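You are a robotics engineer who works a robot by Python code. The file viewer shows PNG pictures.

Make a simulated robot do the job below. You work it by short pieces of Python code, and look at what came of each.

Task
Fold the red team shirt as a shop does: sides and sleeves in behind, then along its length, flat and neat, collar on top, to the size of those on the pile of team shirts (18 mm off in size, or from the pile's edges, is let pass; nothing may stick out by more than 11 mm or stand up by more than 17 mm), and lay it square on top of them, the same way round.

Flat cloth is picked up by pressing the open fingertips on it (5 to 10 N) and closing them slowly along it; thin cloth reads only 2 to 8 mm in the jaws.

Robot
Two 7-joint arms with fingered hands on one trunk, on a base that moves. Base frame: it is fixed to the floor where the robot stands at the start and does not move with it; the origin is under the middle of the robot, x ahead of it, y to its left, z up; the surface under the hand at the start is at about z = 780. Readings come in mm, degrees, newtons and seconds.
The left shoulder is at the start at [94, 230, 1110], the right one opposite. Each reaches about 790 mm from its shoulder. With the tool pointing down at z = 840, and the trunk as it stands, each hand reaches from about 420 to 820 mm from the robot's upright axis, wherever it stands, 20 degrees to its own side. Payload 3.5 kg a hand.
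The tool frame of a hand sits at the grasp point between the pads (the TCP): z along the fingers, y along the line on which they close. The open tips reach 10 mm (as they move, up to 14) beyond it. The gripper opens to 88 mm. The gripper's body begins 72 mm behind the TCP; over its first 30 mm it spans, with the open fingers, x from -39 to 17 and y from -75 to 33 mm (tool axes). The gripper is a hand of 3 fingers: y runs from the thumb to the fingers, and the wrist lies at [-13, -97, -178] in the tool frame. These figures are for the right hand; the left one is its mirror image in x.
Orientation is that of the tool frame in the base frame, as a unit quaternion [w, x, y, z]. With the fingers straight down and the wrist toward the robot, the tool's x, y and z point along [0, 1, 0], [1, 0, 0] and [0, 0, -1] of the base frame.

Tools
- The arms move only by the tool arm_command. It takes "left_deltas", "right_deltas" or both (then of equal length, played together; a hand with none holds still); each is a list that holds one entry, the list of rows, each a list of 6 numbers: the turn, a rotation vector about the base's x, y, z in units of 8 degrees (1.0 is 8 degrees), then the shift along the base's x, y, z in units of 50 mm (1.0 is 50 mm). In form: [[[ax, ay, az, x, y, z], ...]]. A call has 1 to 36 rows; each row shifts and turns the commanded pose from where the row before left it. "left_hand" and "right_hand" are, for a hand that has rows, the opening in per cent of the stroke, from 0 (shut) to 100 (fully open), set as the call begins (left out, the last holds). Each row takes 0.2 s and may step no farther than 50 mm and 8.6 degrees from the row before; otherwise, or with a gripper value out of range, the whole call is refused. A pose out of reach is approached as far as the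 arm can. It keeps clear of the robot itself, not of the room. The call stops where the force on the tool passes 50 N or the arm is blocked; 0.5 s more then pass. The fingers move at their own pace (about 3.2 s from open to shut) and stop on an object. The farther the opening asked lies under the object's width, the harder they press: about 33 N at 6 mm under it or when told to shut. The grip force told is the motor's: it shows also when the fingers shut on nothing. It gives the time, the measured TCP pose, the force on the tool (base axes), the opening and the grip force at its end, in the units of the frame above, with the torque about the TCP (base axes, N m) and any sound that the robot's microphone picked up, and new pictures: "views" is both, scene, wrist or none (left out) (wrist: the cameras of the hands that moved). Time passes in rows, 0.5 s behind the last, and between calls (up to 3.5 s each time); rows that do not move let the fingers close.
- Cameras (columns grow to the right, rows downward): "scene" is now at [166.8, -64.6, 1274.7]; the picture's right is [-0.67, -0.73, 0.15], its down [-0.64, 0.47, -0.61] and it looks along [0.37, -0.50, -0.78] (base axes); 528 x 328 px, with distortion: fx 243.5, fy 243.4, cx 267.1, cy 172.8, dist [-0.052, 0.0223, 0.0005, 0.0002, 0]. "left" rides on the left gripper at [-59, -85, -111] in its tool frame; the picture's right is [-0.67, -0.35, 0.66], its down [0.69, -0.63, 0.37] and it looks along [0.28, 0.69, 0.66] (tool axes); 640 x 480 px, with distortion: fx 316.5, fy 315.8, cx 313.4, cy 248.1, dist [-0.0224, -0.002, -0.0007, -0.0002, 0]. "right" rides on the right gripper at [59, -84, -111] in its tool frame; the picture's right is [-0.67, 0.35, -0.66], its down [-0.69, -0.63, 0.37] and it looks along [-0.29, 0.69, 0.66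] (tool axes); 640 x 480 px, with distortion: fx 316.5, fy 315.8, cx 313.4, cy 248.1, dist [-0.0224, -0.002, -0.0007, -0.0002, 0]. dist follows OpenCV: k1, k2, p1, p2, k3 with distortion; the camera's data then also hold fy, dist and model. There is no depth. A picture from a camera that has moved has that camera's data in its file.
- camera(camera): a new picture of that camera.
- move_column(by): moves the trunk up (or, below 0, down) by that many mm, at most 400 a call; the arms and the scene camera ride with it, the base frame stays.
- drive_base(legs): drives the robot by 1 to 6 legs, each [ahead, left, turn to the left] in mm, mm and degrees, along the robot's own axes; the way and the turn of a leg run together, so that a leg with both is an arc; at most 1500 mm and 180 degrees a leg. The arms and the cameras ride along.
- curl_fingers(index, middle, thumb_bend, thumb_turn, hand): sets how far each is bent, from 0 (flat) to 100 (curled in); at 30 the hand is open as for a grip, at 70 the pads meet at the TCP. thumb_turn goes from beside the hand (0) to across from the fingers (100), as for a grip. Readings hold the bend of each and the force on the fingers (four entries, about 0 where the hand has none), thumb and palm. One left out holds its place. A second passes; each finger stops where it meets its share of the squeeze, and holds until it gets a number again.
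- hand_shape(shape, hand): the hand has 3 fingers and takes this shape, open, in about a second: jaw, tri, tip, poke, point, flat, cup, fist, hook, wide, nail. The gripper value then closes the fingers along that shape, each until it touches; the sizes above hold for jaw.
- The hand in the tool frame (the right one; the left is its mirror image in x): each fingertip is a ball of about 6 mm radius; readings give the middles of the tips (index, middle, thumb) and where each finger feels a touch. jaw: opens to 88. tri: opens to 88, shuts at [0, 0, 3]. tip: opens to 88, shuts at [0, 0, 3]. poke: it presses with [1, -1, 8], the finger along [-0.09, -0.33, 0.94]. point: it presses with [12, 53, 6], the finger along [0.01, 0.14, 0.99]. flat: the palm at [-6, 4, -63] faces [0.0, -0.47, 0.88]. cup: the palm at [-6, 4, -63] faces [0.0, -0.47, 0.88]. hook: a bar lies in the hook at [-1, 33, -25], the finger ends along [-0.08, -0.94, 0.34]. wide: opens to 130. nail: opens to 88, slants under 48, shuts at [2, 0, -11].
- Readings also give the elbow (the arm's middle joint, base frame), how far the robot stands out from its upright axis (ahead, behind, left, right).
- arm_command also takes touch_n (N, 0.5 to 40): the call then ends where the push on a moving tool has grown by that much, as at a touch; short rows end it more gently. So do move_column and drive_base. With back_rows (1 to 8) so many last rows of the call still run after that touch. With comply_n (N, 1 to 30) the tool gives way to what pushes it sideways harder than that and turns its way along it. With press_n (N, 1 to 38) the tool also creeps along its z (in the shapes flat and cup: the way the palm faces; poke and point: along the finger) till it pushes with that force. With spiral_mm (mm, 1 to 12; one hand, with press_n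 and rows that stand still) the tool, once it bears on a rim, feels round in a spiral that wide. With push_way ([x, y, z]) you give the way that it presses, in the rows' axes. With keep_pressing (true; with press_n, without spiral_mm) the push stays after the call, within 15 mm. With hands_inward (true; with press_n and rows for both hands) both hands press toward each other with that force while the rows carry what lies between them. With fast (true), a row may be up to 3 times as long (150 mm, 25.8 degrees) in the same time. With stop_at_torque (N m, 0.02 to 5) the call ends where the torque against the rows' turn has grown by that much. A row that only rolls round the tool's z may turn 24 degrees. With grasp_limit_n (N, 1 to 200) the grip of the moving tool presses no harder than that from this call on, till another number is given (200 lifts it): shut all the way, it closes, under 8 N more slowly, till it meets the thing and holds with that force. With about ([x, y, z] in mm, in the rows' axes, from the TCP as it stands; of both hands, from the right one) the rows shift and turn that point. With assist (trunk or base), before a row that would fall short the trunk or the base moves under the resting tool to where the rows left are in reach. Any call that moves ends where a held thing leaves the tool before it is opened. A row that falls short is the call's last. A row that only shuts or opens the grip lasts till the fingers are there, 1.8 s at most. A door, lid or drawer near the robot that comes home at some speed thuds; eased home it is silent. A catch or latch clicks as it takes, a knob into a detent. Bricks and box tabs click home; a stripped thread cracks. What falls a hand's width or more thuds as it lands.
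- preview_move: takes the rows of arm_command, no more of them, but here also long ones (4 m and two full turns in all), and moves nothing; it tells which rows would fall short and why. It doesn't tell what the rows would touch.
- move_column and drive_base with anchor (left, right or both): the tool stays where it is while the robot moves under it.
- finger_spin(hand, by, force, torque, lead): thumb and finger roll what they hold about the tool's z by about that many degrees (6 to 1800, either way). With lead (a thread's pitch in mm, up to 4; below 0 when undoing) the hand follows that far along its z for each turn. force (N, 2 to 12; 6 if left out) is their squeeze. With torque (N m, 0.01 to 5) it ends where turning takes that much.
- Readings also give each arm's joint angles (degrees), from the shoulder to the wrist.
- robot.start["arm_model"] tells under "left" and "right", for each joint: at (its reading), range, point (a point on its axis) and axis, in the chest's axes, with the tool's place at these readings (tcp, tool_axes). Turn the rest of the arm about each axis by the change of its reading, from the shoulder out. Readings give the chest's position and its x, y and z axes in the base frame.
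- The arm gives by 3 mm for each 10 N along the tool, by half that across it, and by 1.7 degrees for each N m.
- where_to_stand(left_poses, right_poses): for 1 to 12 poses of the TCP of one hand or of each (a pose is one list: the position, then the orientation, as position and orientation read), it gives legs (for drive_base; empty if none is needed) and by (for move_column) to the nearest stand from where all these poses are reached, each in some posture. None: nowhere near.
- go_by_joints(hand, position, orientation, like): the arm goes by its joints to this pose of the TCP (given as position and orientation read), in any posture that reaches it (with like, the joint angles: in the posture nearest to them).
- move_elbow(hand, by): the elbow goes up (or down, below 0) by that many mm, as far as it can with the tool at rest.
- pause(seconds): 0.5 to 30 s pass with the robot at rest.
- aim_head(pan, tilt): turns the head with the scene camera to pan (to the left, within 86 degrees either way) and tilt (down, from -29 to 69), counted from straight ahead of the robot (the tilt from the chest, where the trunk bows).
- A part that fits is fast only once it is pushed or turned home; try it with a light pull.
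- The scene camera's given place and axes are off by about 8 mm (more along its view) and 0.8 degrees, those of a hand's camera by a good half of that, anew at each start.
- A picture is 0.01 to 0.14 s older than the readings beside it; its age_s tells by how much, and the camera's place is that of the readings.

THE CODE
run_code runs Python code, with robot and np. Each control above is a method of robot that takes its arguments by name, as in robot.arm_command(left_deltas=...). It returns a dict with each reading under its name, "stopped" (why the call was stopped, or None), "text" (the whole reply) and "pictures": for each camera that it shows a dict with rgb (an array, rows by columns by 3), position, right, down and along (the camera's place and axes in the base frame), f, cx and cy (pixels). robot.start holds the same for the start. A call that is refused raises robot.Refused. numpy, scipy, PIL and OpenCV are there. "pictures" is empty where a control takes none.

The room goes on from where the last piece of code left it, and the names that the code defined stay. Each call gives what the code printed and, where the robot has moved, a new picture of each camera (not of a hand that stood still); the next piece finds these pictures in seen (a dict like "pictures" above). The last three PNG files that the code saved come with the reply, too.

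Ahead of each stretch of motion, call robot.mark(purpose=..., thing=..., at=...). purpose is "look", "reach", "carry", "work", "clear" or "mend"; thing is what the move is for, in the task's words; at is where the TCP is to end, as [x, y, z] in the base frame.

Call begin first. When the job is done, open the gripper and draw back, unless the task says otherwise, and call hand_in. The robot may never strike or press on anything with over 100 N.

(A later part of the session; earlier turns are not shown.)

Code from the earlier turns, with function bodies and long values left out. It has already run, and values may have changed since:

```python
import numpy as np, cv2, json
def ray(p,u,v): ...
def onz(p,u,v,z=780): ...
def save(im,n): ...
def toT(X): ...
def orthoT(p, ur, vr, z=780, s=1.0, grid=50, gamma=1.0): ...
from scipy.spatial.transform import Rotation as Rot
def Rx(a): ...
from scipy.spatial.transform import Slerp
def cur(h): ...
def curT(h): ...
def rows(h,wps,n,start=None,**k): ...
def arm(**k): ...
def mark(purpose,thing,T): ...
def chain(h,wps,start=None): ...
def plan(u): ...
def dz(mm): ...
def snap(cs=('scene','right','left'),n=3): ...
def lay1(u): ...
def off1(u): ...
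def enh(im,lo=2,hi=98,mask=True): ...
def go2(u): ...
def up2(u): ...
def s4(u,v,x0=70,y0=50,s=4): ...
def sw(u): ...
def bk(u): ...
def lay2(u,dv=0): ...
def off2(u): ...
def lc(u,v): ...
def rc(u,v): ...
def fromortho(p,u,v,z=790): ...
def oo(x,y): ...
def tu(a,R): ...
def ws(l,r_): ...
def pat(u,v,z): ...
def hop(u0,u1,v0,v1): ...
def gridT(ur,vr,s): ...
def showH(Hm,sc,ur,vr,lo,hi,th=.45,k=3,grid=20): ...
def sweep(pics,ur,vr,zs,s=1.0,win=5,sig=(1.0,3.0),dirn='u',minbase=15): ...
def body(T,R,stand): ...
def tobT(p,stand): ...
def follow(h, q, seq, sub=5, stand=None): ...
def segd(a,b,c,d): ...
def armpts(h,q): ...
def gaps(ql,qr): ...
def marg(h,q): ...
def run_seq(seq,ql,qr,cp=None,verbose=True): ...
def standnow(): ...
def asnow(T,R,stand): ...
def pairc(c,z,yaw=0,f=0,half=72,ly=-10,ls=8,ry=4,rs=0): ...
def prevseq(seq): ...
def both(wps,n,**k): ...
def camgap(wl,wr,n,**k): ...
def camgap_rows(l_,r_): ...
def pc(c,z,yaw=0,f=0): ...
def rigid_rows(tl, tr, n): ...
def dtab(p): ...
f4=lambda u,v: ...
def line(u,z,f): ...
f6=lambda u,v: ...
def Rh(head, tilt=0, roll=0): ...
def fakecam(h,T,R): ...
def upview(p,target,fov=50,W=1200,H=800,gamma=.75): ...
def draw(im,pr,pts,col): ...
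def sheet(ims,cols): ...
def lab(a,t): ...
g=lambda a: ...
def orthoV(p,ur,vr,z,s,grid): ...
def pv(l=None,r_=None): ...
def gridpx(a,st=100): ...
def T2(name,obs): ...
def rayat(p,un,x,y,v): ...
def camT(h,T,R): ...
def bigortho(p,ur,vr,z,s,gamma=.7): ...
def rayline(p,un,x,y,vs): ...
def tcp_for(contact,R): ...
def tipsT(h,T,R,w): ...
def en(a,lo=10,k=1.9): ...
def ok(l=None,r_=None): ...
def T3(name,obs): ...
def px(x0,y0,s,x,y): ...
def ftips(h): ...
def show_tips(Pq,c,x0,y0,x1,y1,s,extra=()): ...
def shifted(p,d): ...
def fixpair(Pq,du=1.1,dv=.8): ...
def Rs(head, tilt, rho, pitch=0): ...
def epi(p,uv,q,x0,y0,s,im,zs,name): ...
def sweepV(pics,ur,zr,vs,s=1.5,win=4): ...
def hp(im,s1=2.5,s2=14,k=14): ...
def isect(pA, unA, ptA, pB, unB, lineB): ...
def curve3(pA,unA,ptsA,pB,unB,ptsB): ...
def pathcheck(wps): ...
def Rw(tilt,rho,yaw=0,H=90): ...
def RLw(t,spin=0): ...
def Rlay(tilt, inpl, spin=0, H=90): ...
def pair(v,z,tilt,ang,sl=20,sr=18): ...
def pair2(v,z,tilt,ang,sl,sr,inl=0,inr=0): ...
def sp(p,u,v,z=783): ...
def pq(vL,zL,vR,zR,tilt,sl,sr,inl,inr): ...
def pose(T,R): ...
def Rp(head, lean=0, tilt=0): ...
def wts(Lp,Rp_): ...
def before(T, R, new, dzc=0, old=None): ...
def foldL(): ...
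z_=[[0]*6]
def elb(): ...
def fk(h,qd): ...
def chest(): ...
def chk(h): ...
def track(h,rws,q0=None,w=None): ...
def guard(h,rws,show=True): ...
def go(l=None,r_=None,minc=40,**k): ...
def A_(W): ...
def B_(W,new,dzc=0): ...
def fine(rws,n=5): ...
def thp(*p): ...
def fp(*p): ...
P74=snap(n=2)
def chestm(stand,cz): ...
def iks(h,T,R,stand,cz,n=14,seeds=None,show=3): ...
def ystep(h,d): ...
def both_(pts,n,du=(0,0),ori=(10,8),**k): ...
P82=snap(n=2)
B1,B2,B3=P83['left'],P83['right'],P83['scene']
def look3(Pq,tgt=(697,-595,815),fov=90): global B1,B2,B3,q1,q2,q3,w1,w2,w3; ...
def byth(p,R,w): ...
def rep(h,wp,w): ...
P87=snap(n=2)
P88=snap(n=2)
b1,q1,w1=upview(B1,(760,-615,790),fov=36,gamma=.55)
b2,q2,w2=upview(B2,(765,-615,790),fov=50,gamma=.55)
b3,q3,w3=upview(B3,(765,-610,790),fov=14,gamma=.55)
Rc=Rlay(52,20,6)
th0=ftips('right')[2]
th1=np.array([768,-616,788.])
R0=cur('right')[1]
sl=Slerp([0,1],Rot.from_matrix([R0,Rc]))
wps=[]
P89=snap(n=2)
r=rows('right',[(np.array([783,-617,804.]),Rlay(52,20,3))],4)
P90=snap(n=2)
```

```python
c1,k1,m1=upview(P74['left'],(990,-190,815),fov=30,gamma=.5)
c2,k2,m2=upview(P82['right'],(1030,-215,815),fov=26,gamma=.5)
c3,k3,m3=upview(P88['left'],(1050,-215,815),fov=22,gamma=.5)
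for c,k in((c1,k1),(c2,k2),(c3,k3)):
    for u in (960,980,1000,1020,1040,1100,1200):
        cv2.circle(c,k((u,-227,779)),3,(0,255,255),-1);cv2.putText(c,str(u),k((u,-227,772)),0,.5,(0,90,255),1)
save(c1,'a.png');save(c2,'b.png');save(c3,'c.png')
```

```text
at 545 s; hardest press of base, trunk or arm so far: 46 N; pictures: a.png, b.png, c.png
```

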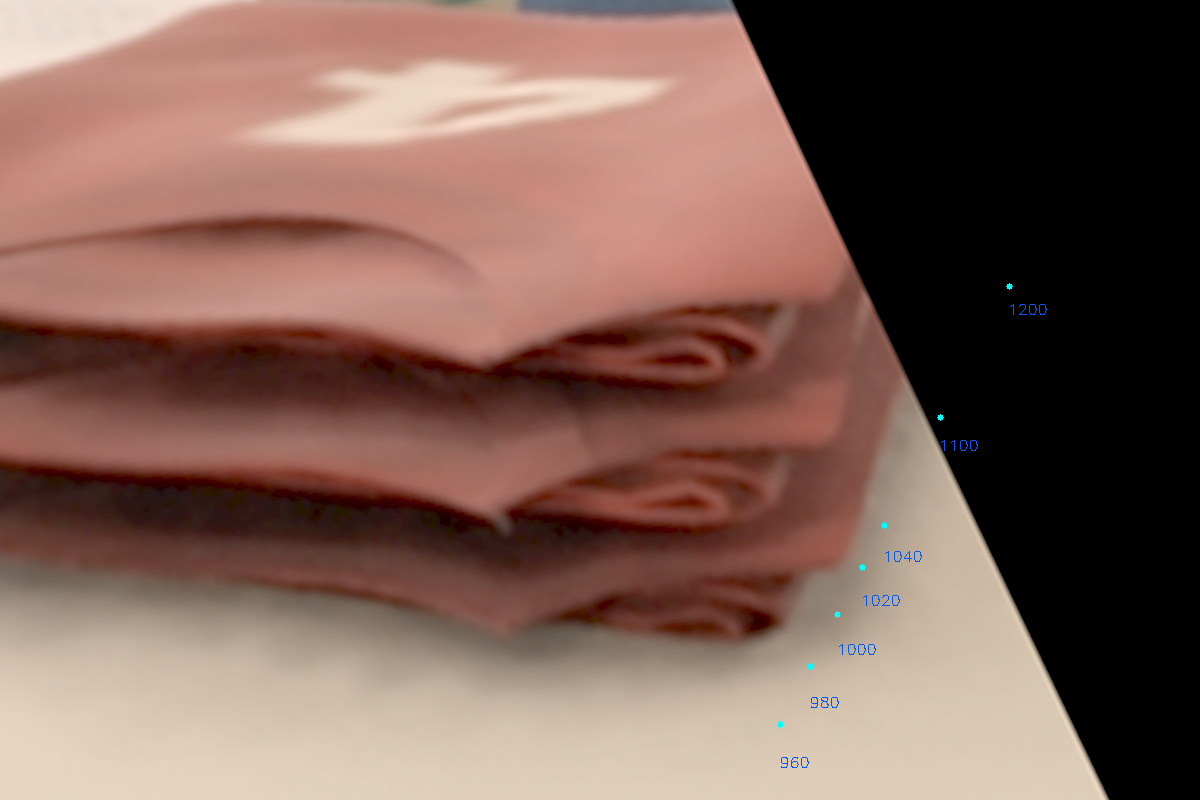

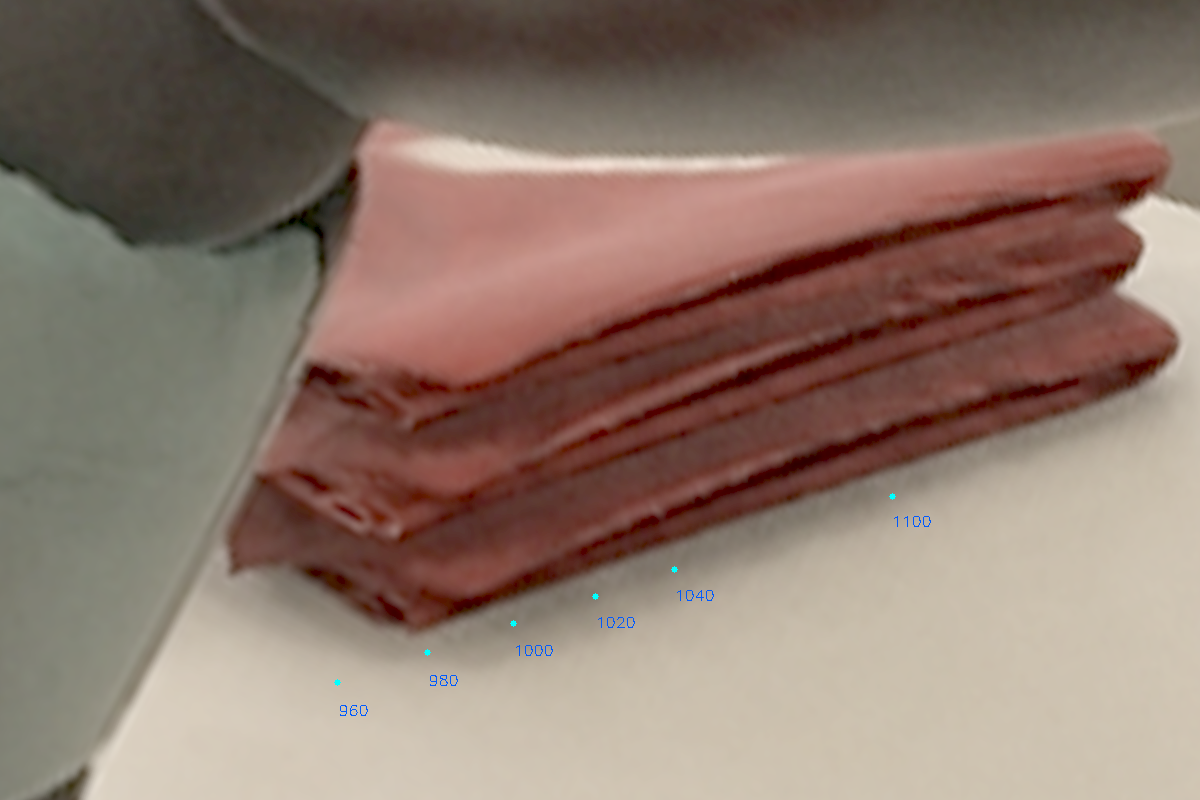

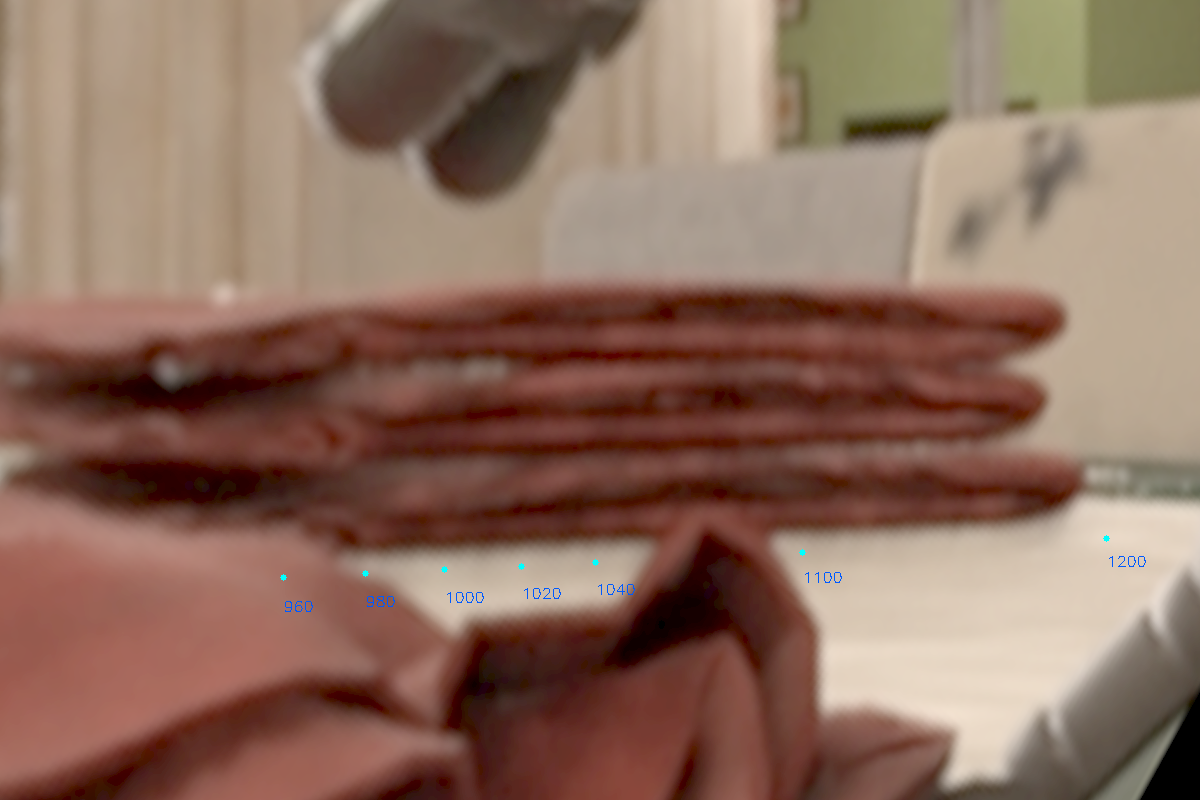

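```python
La=Rlay(68,-38,0)
wl=[byth((596,-630,799),Rlay(54,-24,-2),50),byth((580,-612,778),Rlay(62,-33,0),70),byth((592,-595,746),La,70)]
wl2=[byth((612,-593,744),La,70),byth((632,-593,744),La,70)]
for x in wl+wl2: rep('left',x,70)
l=[ystep('left',2.0)]*5
T1=curT('left')+toT(cur('left')[1][:,1])*10
l+=rows('left',wl,14,start=(T1,cur('left')[1]))
l2=rows('left',wl2+[byth((630,-608,755),Rlay(67,-33,0),70),byth((622,-624,785),Rlay(62,-20,0),70)],14,start=wl[-1])
print(ok(l+l2,None));guard('left',l+l2);print(camgap_rows(l+l2,z_*33).min())
```

```text
left TCP [ 596. -613.  827.] tips [[604.0, -588.0, 858.0], [591.0, -584.0, 856.0], [595.0, -637.0, 792.0]] cam [ 602. -764.  832.]
left TCP [ 578. -595.  816.] tips [[585.0, -575.0, 852.0], [573.0, -568.0, 849.0], [580.0, -613.0, 778.0]] cam [ 567. -745.  801.]
left TCP [ 590. -581.  786.] tips [[597.0, -566.0, 824.0], [585.0, -558.0, 821.0], [591.0, -596.0, 746.0]] cam [ 568. -728.  754.]
left TCP [ 610. -579.  784.] tips [[617.0, -564.0, 822.0], [605.0, -556.0, 819.0], [611.0, -594.0, 744.0]] cam [ 588. -726.  752.]
left TCP [ 630. -579.  784.] tips [[637.0, -564.0, 822.0], [625.0, -556.0, 819.0], [631.0, -594.0, 744.0]] cam [ 608. -726.  752.]
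True
left elbow clearance 739 end elbow [ 284. -907.  856.] q [ 25.  41. -61. 118. -58. -65. 128.]
133.0
at 546 s; hardest press of base, trunk or arm so far: 46 N; pictures: scene
```

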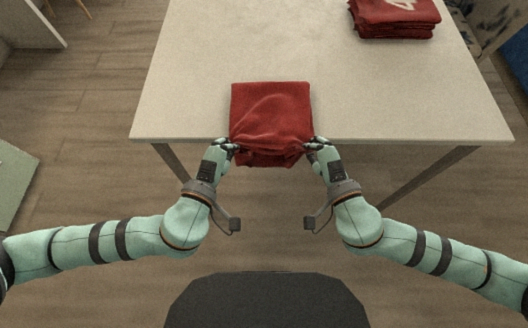

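```python
mark('reach','open end of the folded red shirt, left corner',(622,-619,793))
q=go(l,None,left_hand=80)
print([t.round() for t in ftips('left')])
P91=snap(n=2);look3(P91,(650,-615,770))
```

```text
left elbow clearance 751 end elbow [ 258. -871.  894.] q [ 33.  49. -69.  99. -85. -64. 172.]
t 551.1 stopped None {"left joints allow a turn about the tool's z of": [190.0, -50.0], 'hardest press of base, trunk or arm so far': '46 N', 'stops so far': 1}
left T [ 590.3 -582.   785.9] zT [ 0.62  0.73 -0.3 ] yT [0.   0.38 0.93] F_T [ 0.3 -0.6  1.9] w 68.9 g 0.0 ff [0.0, 0.0, 0.1, 0.0, 0.0, 0.0] q [  3.  12. -14.  97. -31.  32.  41.]
right T [ 783.9 -617.6  803.9] zT [-0.34  0.73 -0.59] yT [-0.06  0.62  0.79] F_T [-1.1 -0.2  0.7] w 0.0 g 33.1 ff [0.0, 0.0, 0.0, 0.0, 0.1, 0.1] q [ 22.  45. -57. 124. -45. -60. 118.]
elbows L [  396. -1016.   796.] R [1123. -920.  868.]
[array([ 596., -567.,  824.]), array([ 585., -559.,  822.]), array([ 591., -596.,  747.])]
at 551 s; hardest press of base, trunk or arm so far: 46 N; pictures: scene, left, a.png, b.png, c.png
```

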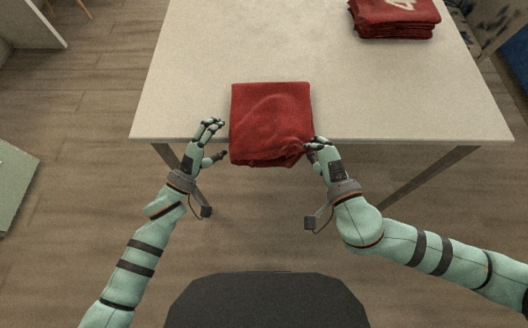

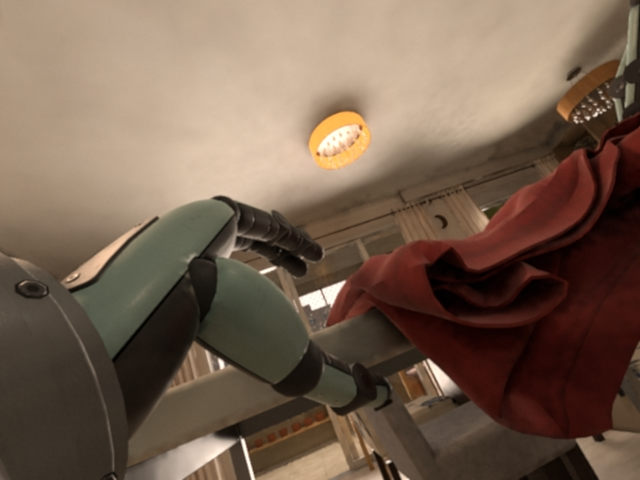

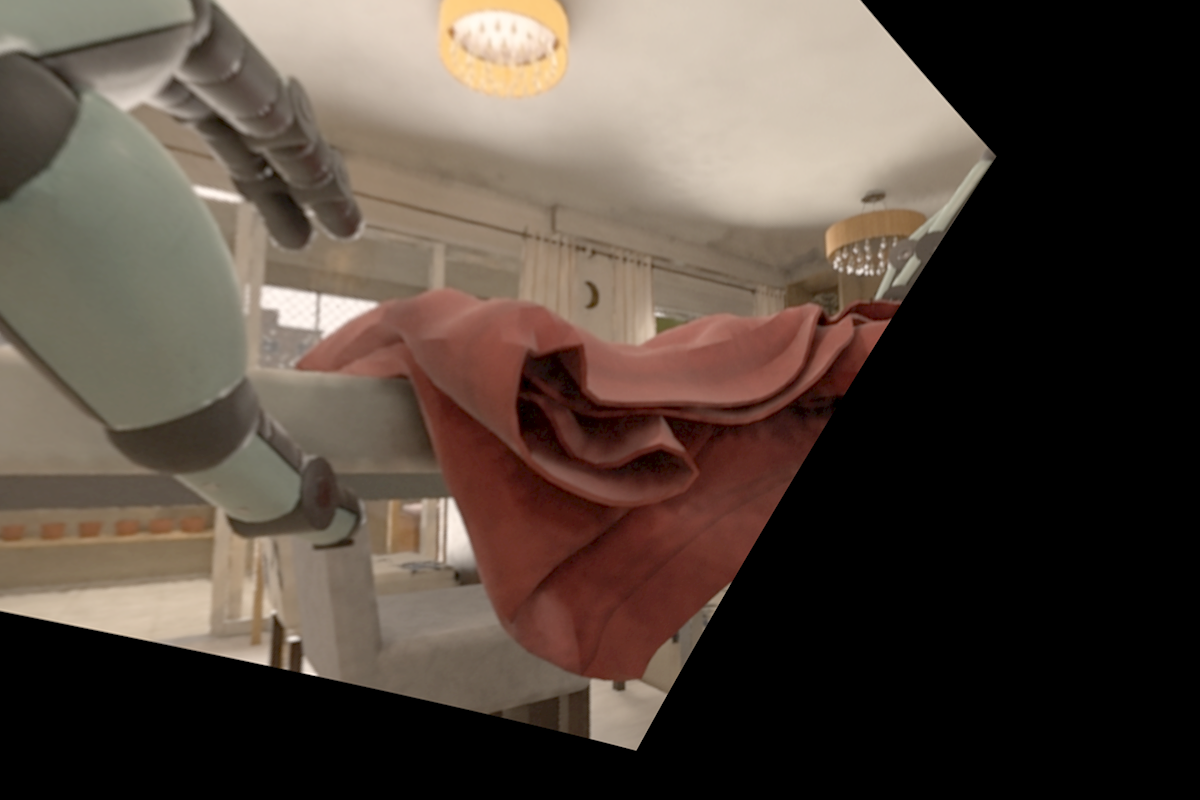

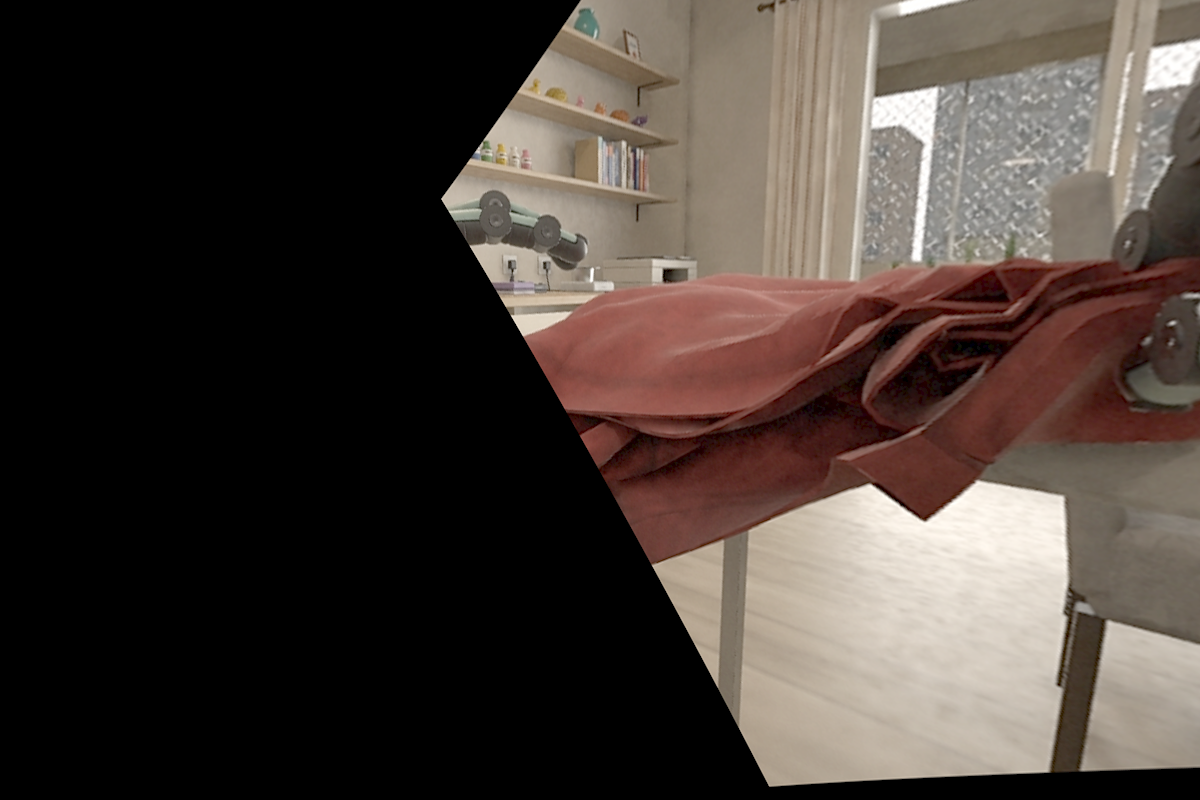

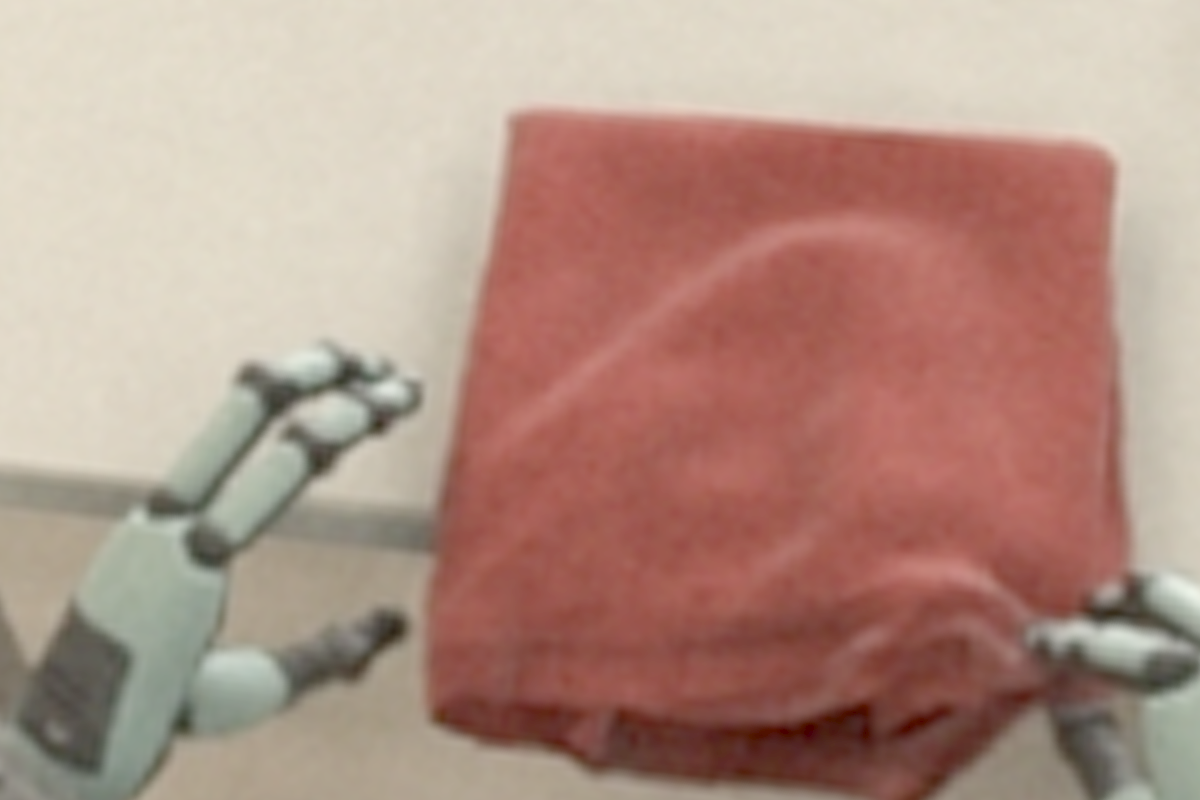

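```python
T2('hem corner',[(B1,w1,522,440),(B3,w3,432,712)])
T2('hem top corner',[(B1,w1,528,352),(B3,w3,450,692)])
T2('flap corner',[(B1,w1,697,472),(B3,w3,600,762)])
# shoulder corner with the earlier left picture
bb,qq,ww=upview(P90['left'],(690,-612,775),fov=90,gamma=.55)
for x,y in [(410,378),(440,470),(475,555),(508,625)]:
    c_=toT(B1['position']);d=toT(ray(B1,*w1(x,y)));print([(c_+d*(v-c_[1])/d[1]).round().tolist() for v in (-585,-600,-615,-630)])
print(toT(B1['position']))
```

```text
hem corner [ 615.1 -634.1  759.1] [3.0, 3.0]
hem top corner [ 619.2 -634.1  775.5] [0.1, 0.1]
flap corner [ 661.6 -637.8  751.9] [0.6, 0.6]
[[612.0, -585.0, 776.0], [607.0, -600.0, 774.0], [602.0, -615.0, 771.0], [598.0, -630.0, 769.0]]
[[620.0, -585.0, 753.0], [615.0, -600.0, 753.0], [609.0, -615.0, 752.0], [604.0, -630.0, 752.0]]
[[631.0, -585.0, 730.0], [624.0, -600.0, 732.0], [618.0, -615.0, 735.0], [611.0, -630.0, 737.0]]
[[641.0, -585.0, 711.0], [633.0, -600.0, 715.0], [626.0, -615.0, 719.0], [618.0, -630.0, 723.0]]
[ 564.26626594 -737.26186487  751.83983704]
at 551 s; hardest press of base, trunk or arm so far: 46 N; pictures: none, as the robot has not moved
```

```python
print([rayat(B1,w1,x,y,-579) for x,y in [(300,372),(380,377),(400,474),(60,475),(60,508),(400,498)]])
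print(ftips('left')[2], rayat(B1,w1,345,520,-597), rayat(B1,w1,320,455,-607))
bb,qq,ww=upview(P87['right'],(740,-605,775),fov=90,gamma=.55)
print([rayat(P87['right'],ww,x,y,-579) for x,y in [(900,393),(900,497)]])
```

```text
[array([ 587., -579.,  776.]), array([ 605.7, -579. ,  776.5]), array([ 611.8, -579. ,  751.6]), array([ 545.6, -579. ,  751.4]), array([ 546.1, -579. ,  745. ]), array([ 612.1, -579. ,  745.4])]
[ 591.33229171 -596.02037442  746.70180581] [ 595.  -597.   741.7] [ 587.5 -607.   755.4]
[array([ 805.5, -579. ,  777.9]), array([ 806.1, -579. ,  754.6])]
at 551 s; hardest press of base, trunk or arm so far: 46 N; pictures: none, as the robot has not moved
```

```python
wl2=[byth((607,-590,742),La,69),byth((635,-589,741),La,69),byth((634,-602,748),Rlay(68,-34,0),69),byth((630,-616,763),Rlay(68,-27,0),69),byth((625,-626,783),Rlay(66,-20,0),69)]
l=rows('left',wl2,18);q=go(l,None,touch_n=12)
print([t.round() for t in ftips('left')])
P92=snap(n=2);look3(P92,(660,-620,785))
```

```text
left elbow clearance 696 end elbow [  485. -1081.   802.] q [ -9.  -4. -18. 114. -37.  11.  31.]
t 556.2 stopped None {"left joints allow a turn about the tool's z of": [200.0, 0.0], 'hardest press of base, trunk or arm so far': '46 N', 'stops so far': 1}
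left T [ 624.3 -611.1  821.5] zT [ 0.34  0.86 -0.38] yT [-0.01  0.41  0.91] F_T [-0.9 -0.2  0.5] w 68.9 g 0.1 ff [0.0, 0.1, 0.0, 0.0, 0.0, 0.0] q [ -9.  -3. -19. 114. -28.  11.  23.]
right T [ 784.3 -617.5  803.9] zT [-0.34  0.73 -0.59] yT [-0.06  0.61  0.79] F_T [-1.2 -0.1  0.5] w 0.0 g 33.3 ff [0.1, 0.0, 0.0, 0.1, 0.0, 0.1] q [ 22.  45. -57. 124. -45. -60. 118.]
elbows L [  481. -1079.   801.] R [1123. -920.  867.]
[array([ 630., -594.,  858.]), array([ 616., -589.,  858.]), array([ 625., -626.,  783.])]
at 556 s; hardest press of base, trunk or arm so far: 46 N; pictures: scene, left, a.png, b.png, c.png
```

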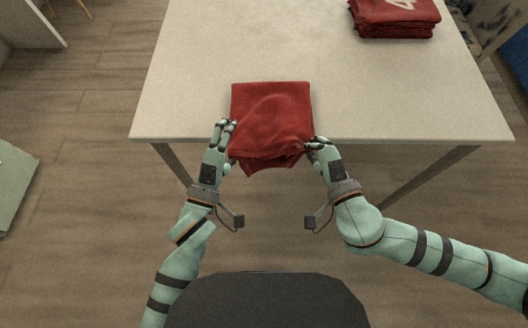

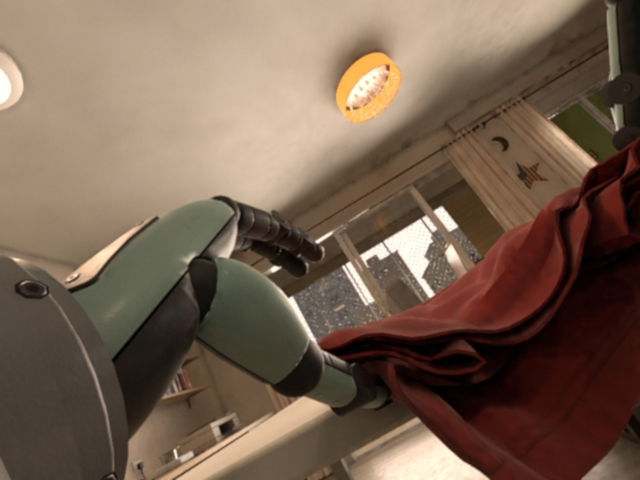

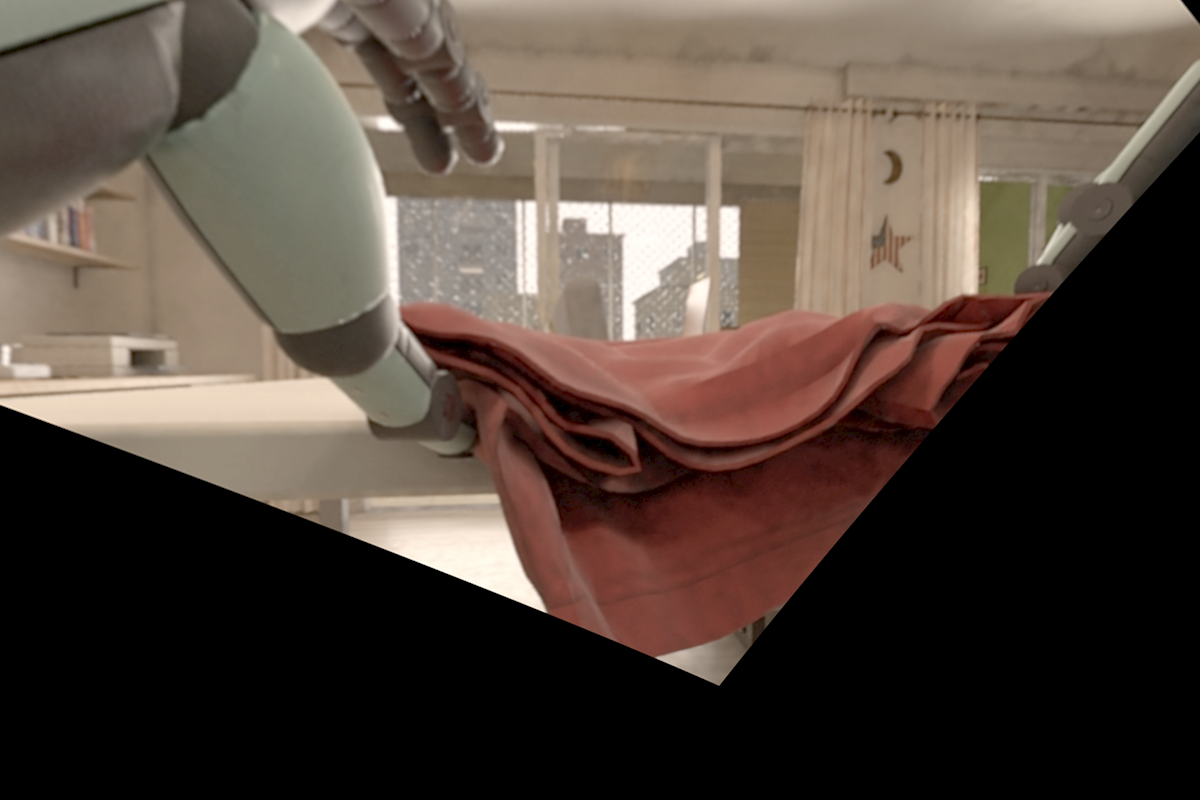

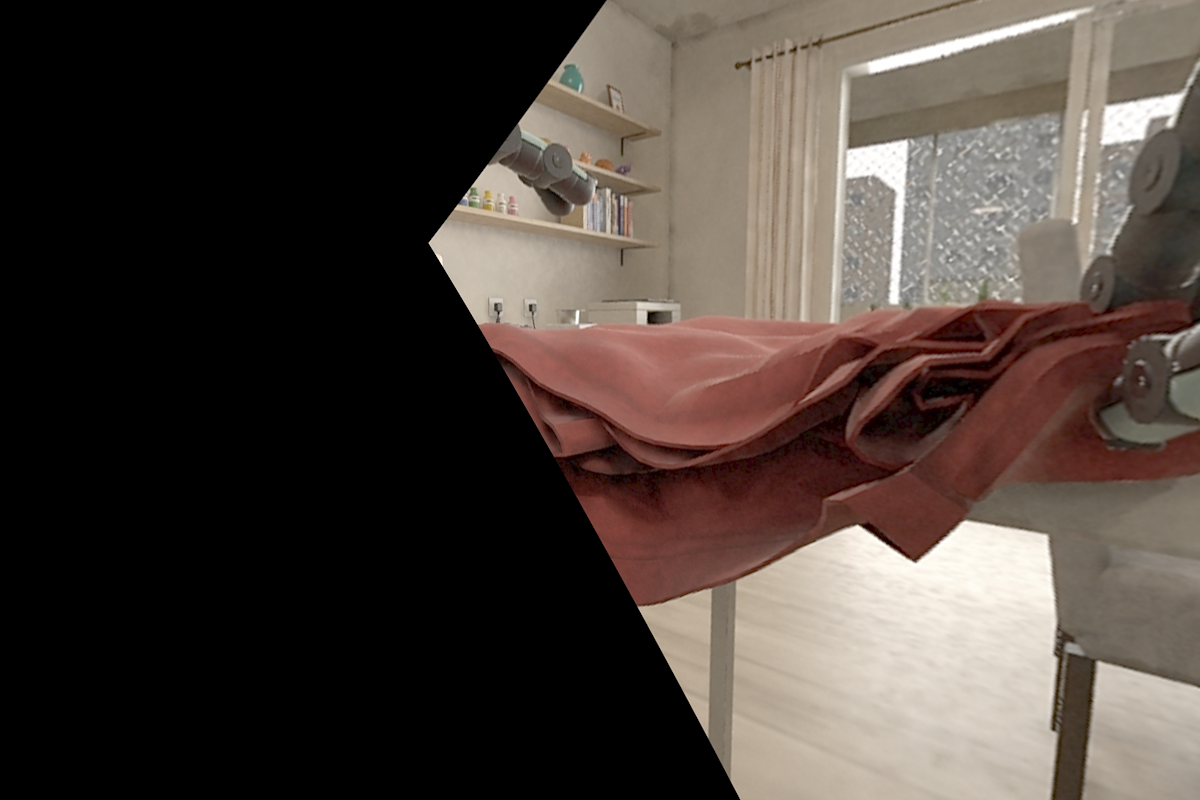

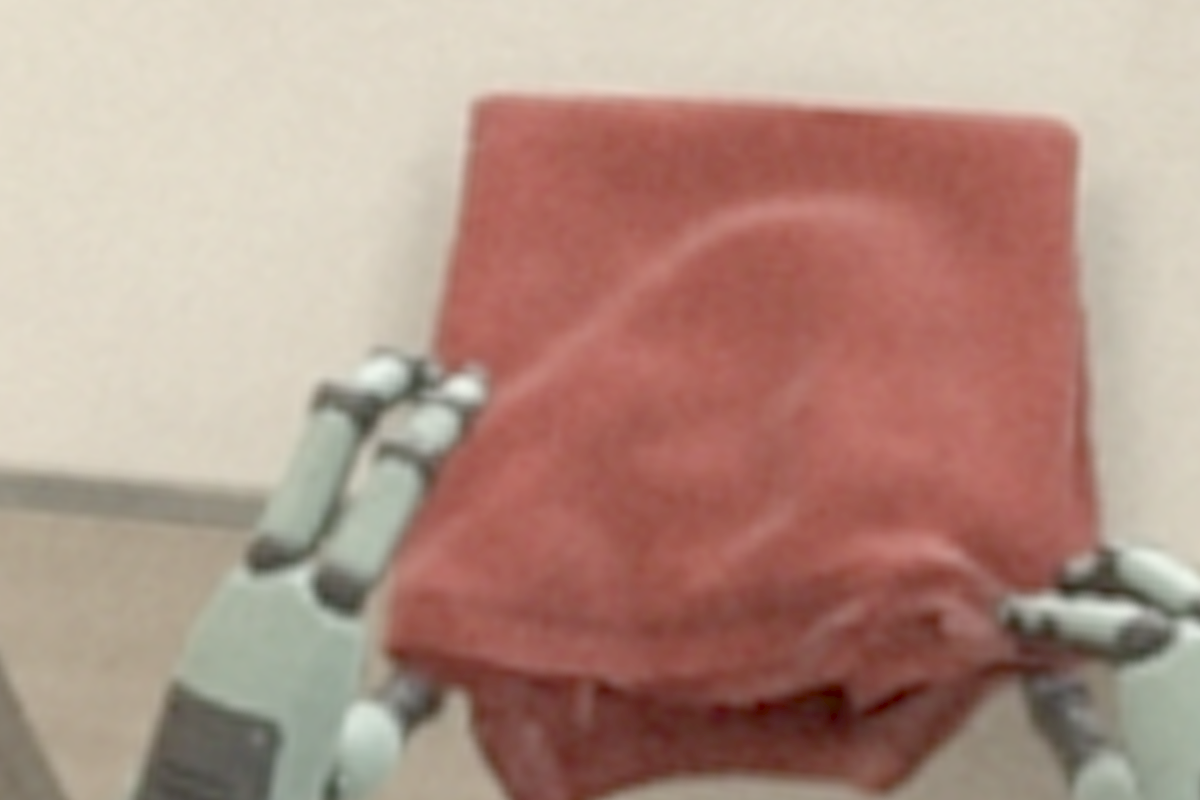

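```python
Rd=Rlay(35,-8,-8)
wl=[byth((603,-630,778),Rlay(66,-24,0),69),byth((582,-632,790),Rlay(62,-24,0),69),byth((592,-605,835),Rlay(50,-16,-4),69),byth((642,-555,835),Rd,69),byth((648,-548,800),Rd,69)]
for x in wl: rep('left',x,69)
l=rows('left',wl,22)
l2=rows('left',[byth((648,-508,795),Rd,69)],6,start=wl[-1])
print(ok(l+l2,None));guard('left',l+l2);print(camgap_rows(l+l2,z_*28).min())
o=track('left',l+l2)
for qd,P in o[::3]: print(qd.round(),P[3].round(),P[5].round())
```

```text
left TCP [ 602. -616.  817.] tips [[608.0, -598.0, 853.0], [595.0, -593.0, 851.0], [603.0, -631.0, 778.0]] cam [ 611. -764.  791.]
left TCP [ 581. -615.  828.] tips [[587.0, -594.0, 863.0], [574.0, -590.0, 860.0], [582.0, -633.0, 790.0]] cam [ 590. -765.  813.]
left TCP [ 594. -581.  869.] tips [[603.0, -553.0, 898.0], [589.0, -550.0, 896.0], [592.0, -606.0, 836.0]] cam [ 614. -730.  882.]
left TCP [ 647. -523.  861.] tips [[658.0, -489.0, 881.0], [645.0, -486.0, 881.0], [642.0, -556.0, 836.0]] cam [ 678. -664.  907.]
left TCP [ 653. -516.  826.] tips [[664.0, -482.0, 846.0], [651.0, -479.0, 846.0], [648.0, -549.0, 801.0]] cam [ 684. -657.  872.]
True
left elbow clearance 722 end elbow [ 462. -882.  810.] q [ 29.   3. -21. 103.  -1. -57.  42.]
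136.0
[ -9.  -2. -19. 114. -28.  11.  24.] [  475. -1080.   800.] [ 547. -802.  798.]
[ -8.   6. -18. 116. -24.  10.  30.] [  428. -1077.   799.] [ 509. -802.  799.]
[ -5.  12. -19. 124. -17.  -9.  38.] [  398. -1064.   800.] [ 501. -799.  844.]
[  3.  13. -21. 129.  -8. -34.  41.] [  393. -1017.   795.] [ 518. -778.  896.]
[ 11.  11. -22. 127.  -2. -49.  41.] [ 411. -973.  792.] [ 541. -752.  921.]
[ 19.   5. -22. 122.   1. -62.  40.] [ 445. -931.  796.] [ 575. -720.  941.]
[ 24.   1. -22. 116.   2. -68.  40.] [ 468. -908.  802.] [ 598. -697.  948.]
[ 23.   2. -23. 112.  -2. -61.  42.] [ 463. -915.  800.] [ 602. -693.  918.]
[ 26.   3. -22. 107.  -1. -59.  42.] [ 462. -899.  804.] [ 602. -673.  915.]
[ 29.   3. -21. 103.  -1. -57.  42.] [ 462. -882.  810.] [ 602. -653.  913.]
at 556 s; hardest press of base, trunk or arm so far: 46 N; pictures: scene
```

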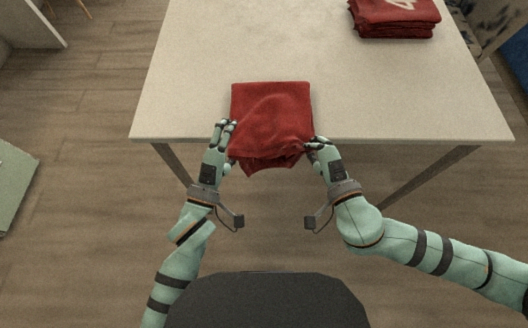

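```python
mark('mend','folded red shirt, slid back onto the table',(653,-476,820))
q=go(l,None)
q=arm(left_deltas=[dz(-2)]+z_*5,press_n=4)
print([t.round() for t in ftips('left')])
P93=snap(n=2);look3(P93,(690,-600,785),fov=100)
```

```text
left elbow clearance 722 end elbow [ 463. -915.  800.] q [ 23.   2. -23. 112.  -2. -61.  42.]
t 561.3 stopped None {"left joints allow a turn about the tool's z of": [90.0, -30.0], 'hardest press of base, trunk or arm so far': '46 N', 'stops so far': 1}
left T [ 653.  -516.3  825.9] zT [ 0.14  0.56 -0.82] yT [0.14 0.81 0.57] F_T [-0.3 -0.2  2.4] w 68.9 g 0.0 ff [0.0, 0.0, 0.0, 0.0, 0.1, 0.0] q [ 28.  13. -31. 112.  -2. -66.  58.]
right T [ 784.1 -617.5  803.8] zT [-0.34  0.73 -0.59] yT [-0.06  0.62  0.79] F_T [-1.3 -0.7  1.9] w 0.0 g 33.3 ff [0.1, 0.0, 0.0, 0.1, 0.0, 0.0] q [ 21.  45. -57. 124. -45. -60. 118.]
elbows L [ 416. -885.  812.] R [1124. -921.  867.]
t 563.0 stopped None {'left_mean force': [-1.05, 0.39, 2.48], 'right_mean force': [-1.3, -0.42, 1.75], "left joints allow a turn about the tool's z of": [90.0, -30.0], 'hardest press of base, trunk or arm so far': '46 N', 'stops so far': 1}
left T [ 653.2 -516.1  823. ] zT [ 0.14  0.56 -0.82] yT [0.14 0.81 0.57] F_T [-1.6  0.5  2.9] w 69.4 g 0.0 ff [0.1, 0.0, 0.0, 0.0, 0.0, 0.0] q [ 28.  13. -31. 112.  -2. -66.  58.]
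right T [ 784.1 -617.6  804. ] zT [-0.34  0.73 -0.59] yT [-0.06  0.62  0.79] F_T [-1.1 -0.7  1.7] w 0.0 g 33.3 ff [0.0, 0.0, 0.1, 0.1, 0.1, 0.1] q [ 22.  45. -57. 124. -45. -60. 118.]
[array([ 664., -483.,  844.]), array([ 651., -479.,  845.]), array([ 647., -549.,  798.])]
at 563 s; hardest press of base, trunk or arm so far: 46 N; pictures: scene, left, a.png, b.png, c.png
```

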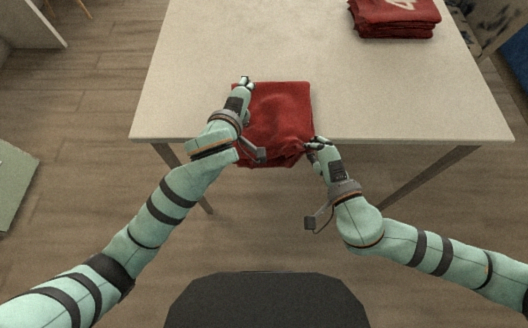

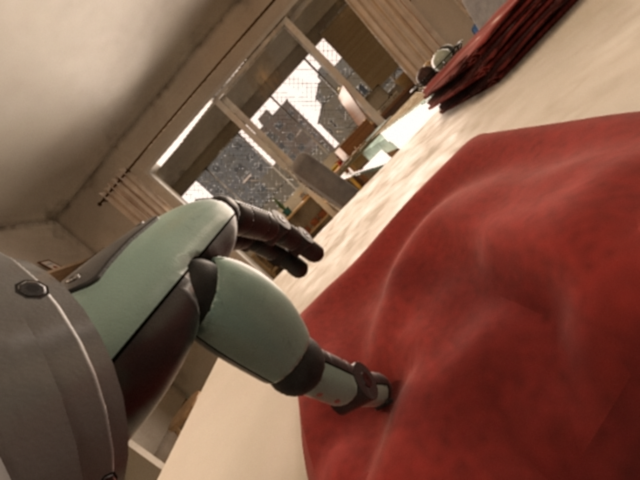

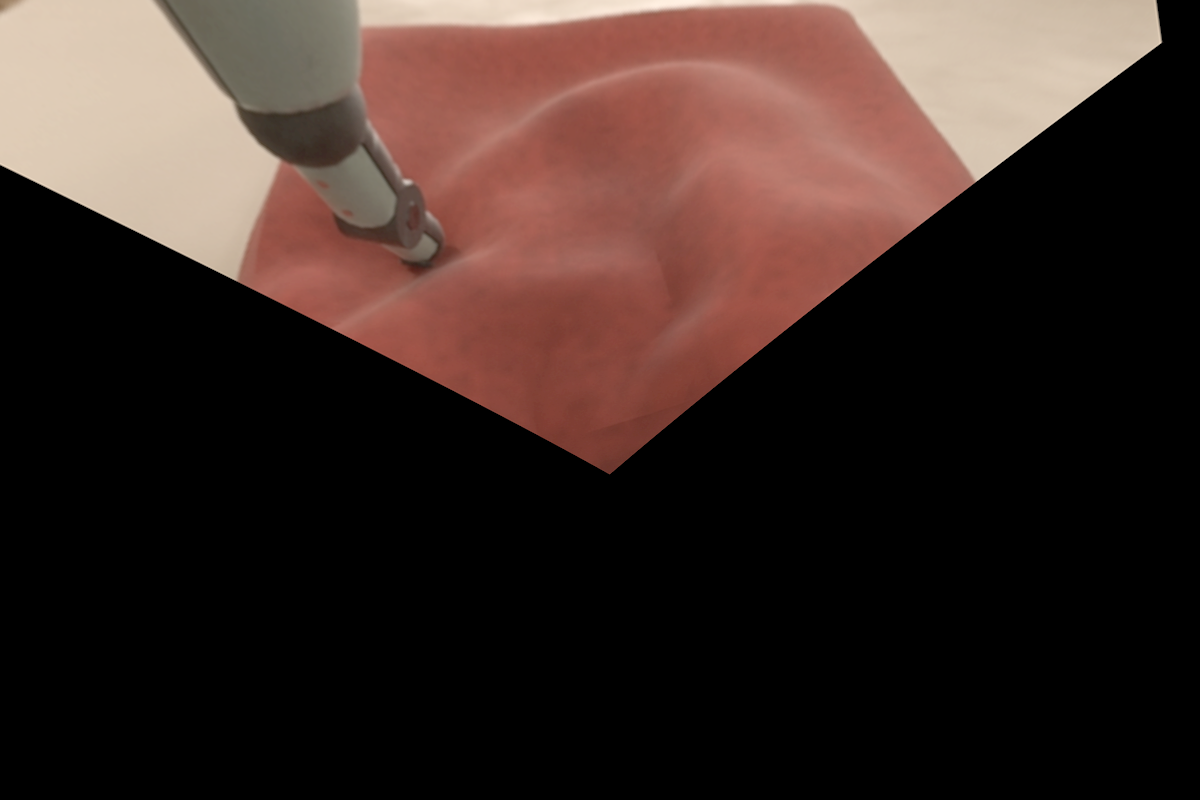

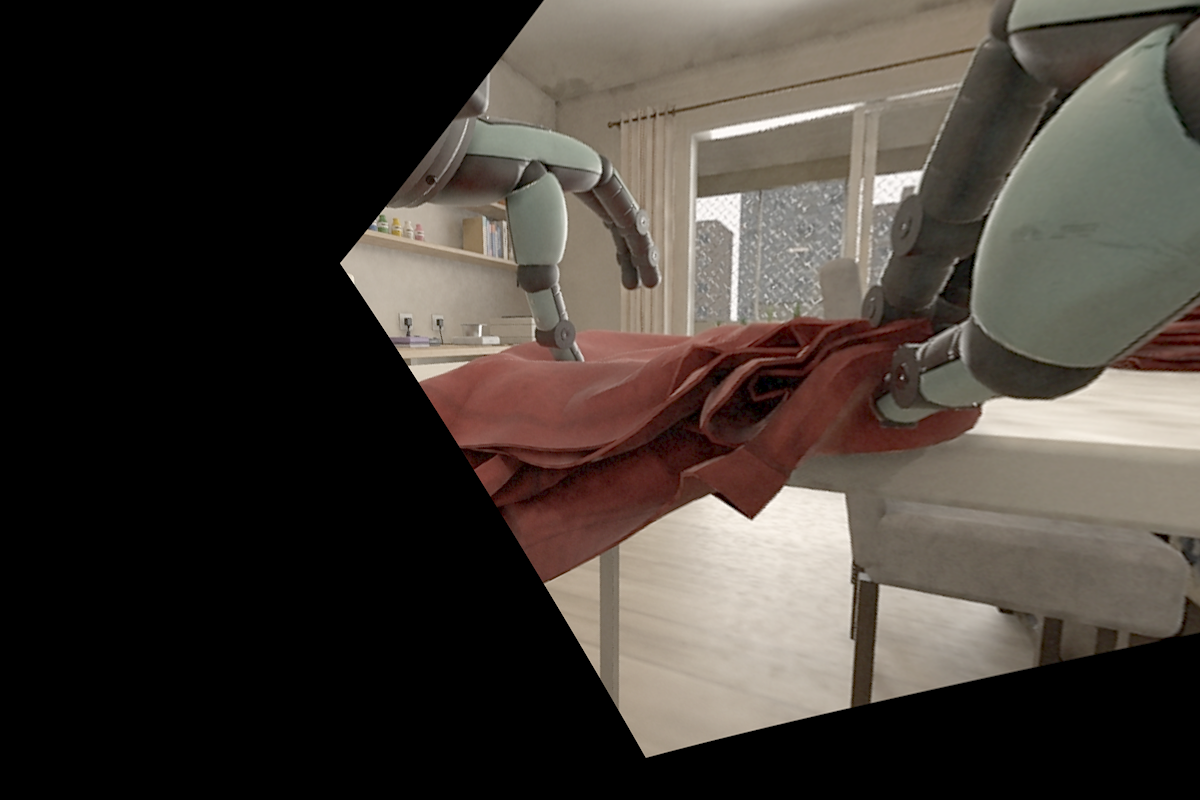

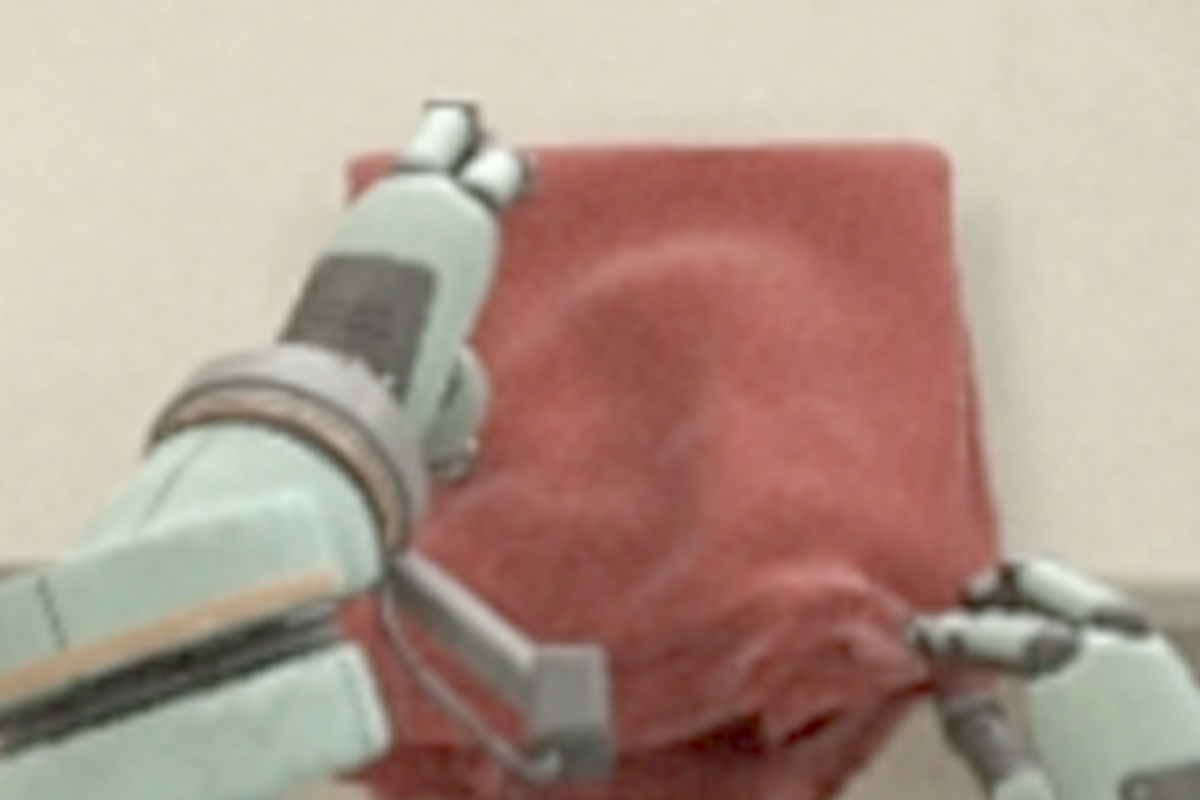

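```python
RL=cur('left')[1];RR=cur('right')[1];TL=curT('left');TR=curT('right')
l=rows('left',[(TL+np.array([0,1,-1.5]),RL),(TL+np.array([0,18,-1.5]),RL)],6);r=rows('right',[(TR+np.array([0,12,0]),RR)],6)
q=go(l,r)
P94=snap(n=2)
ims=[]
for Pq in (P93,P94):
    b,_,_=upview(Pq['right'],(690,-620,770),fov=60,W=600,H=400,gamma=.55);ims.append(b)
for Pq in (P93,P94):
    ims.append(en(orthoT(Pq['scene'],(560,860),(-700,-370),z=790,s=1.2,gamma=.7),5,1.2))
S=np.zeros((800,1200,3),np.uint8)
for i,b in enumerate(ims): S[i//2*400:i//2*400+b.shape[0],i%2*600:i%2*600+b.shape[1]]=b
save(S,'a.png')
```

```text
left elbow clearance 741 end elbow [ 417. -872.  817.] q [ 30.  13. -31. 108.  -1. -64.  57.]
right elbow clearance 781 end elbow [1120. -913.  869.] q [ 23.  45. -57. 122. -44. -59. 118.]
t 564.6 stopped None {"left joints allow a turn about the tool's z of": [80.0, -30.0], "right joints allow a turn about the tool's z of": [80.0, -150.0], 'hardest press of base, trunk or arm so far': '46 N', 'stops so far': 1}
left T [ 653.6 -498.5  822. ] zT [ 0.14  0.55 -0.82] yT [0.14 0.81 0.57] F_T [ 0.7 -3.3  4.8] w 70.6 g 0.0 ff [0.1, 0.1, 0.0, 0.1, 0.0, 0.0] q [ 30.  12. -30. 108.  -1. -64.  57.]
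right T [ 783.6 -605.7  803.6] zT [-0.34  0.73 -0.59] yT [-0.06  0.62  0.79] F_T [-0.1 -0.2  1.1] w 0.0 g 33.0 ff [0.0, 0.0, 0.0, 0.0, 0.0, 0.0] q [ 23.  45. -56. 122. -44. -58. 118.]
elbows L [ 418. -872.  817.] R [1121. -913.  867.]
at 565 s; hardest press of base, trunk or arm so far: 46 N; pictures: scene, right, left, a.png
```

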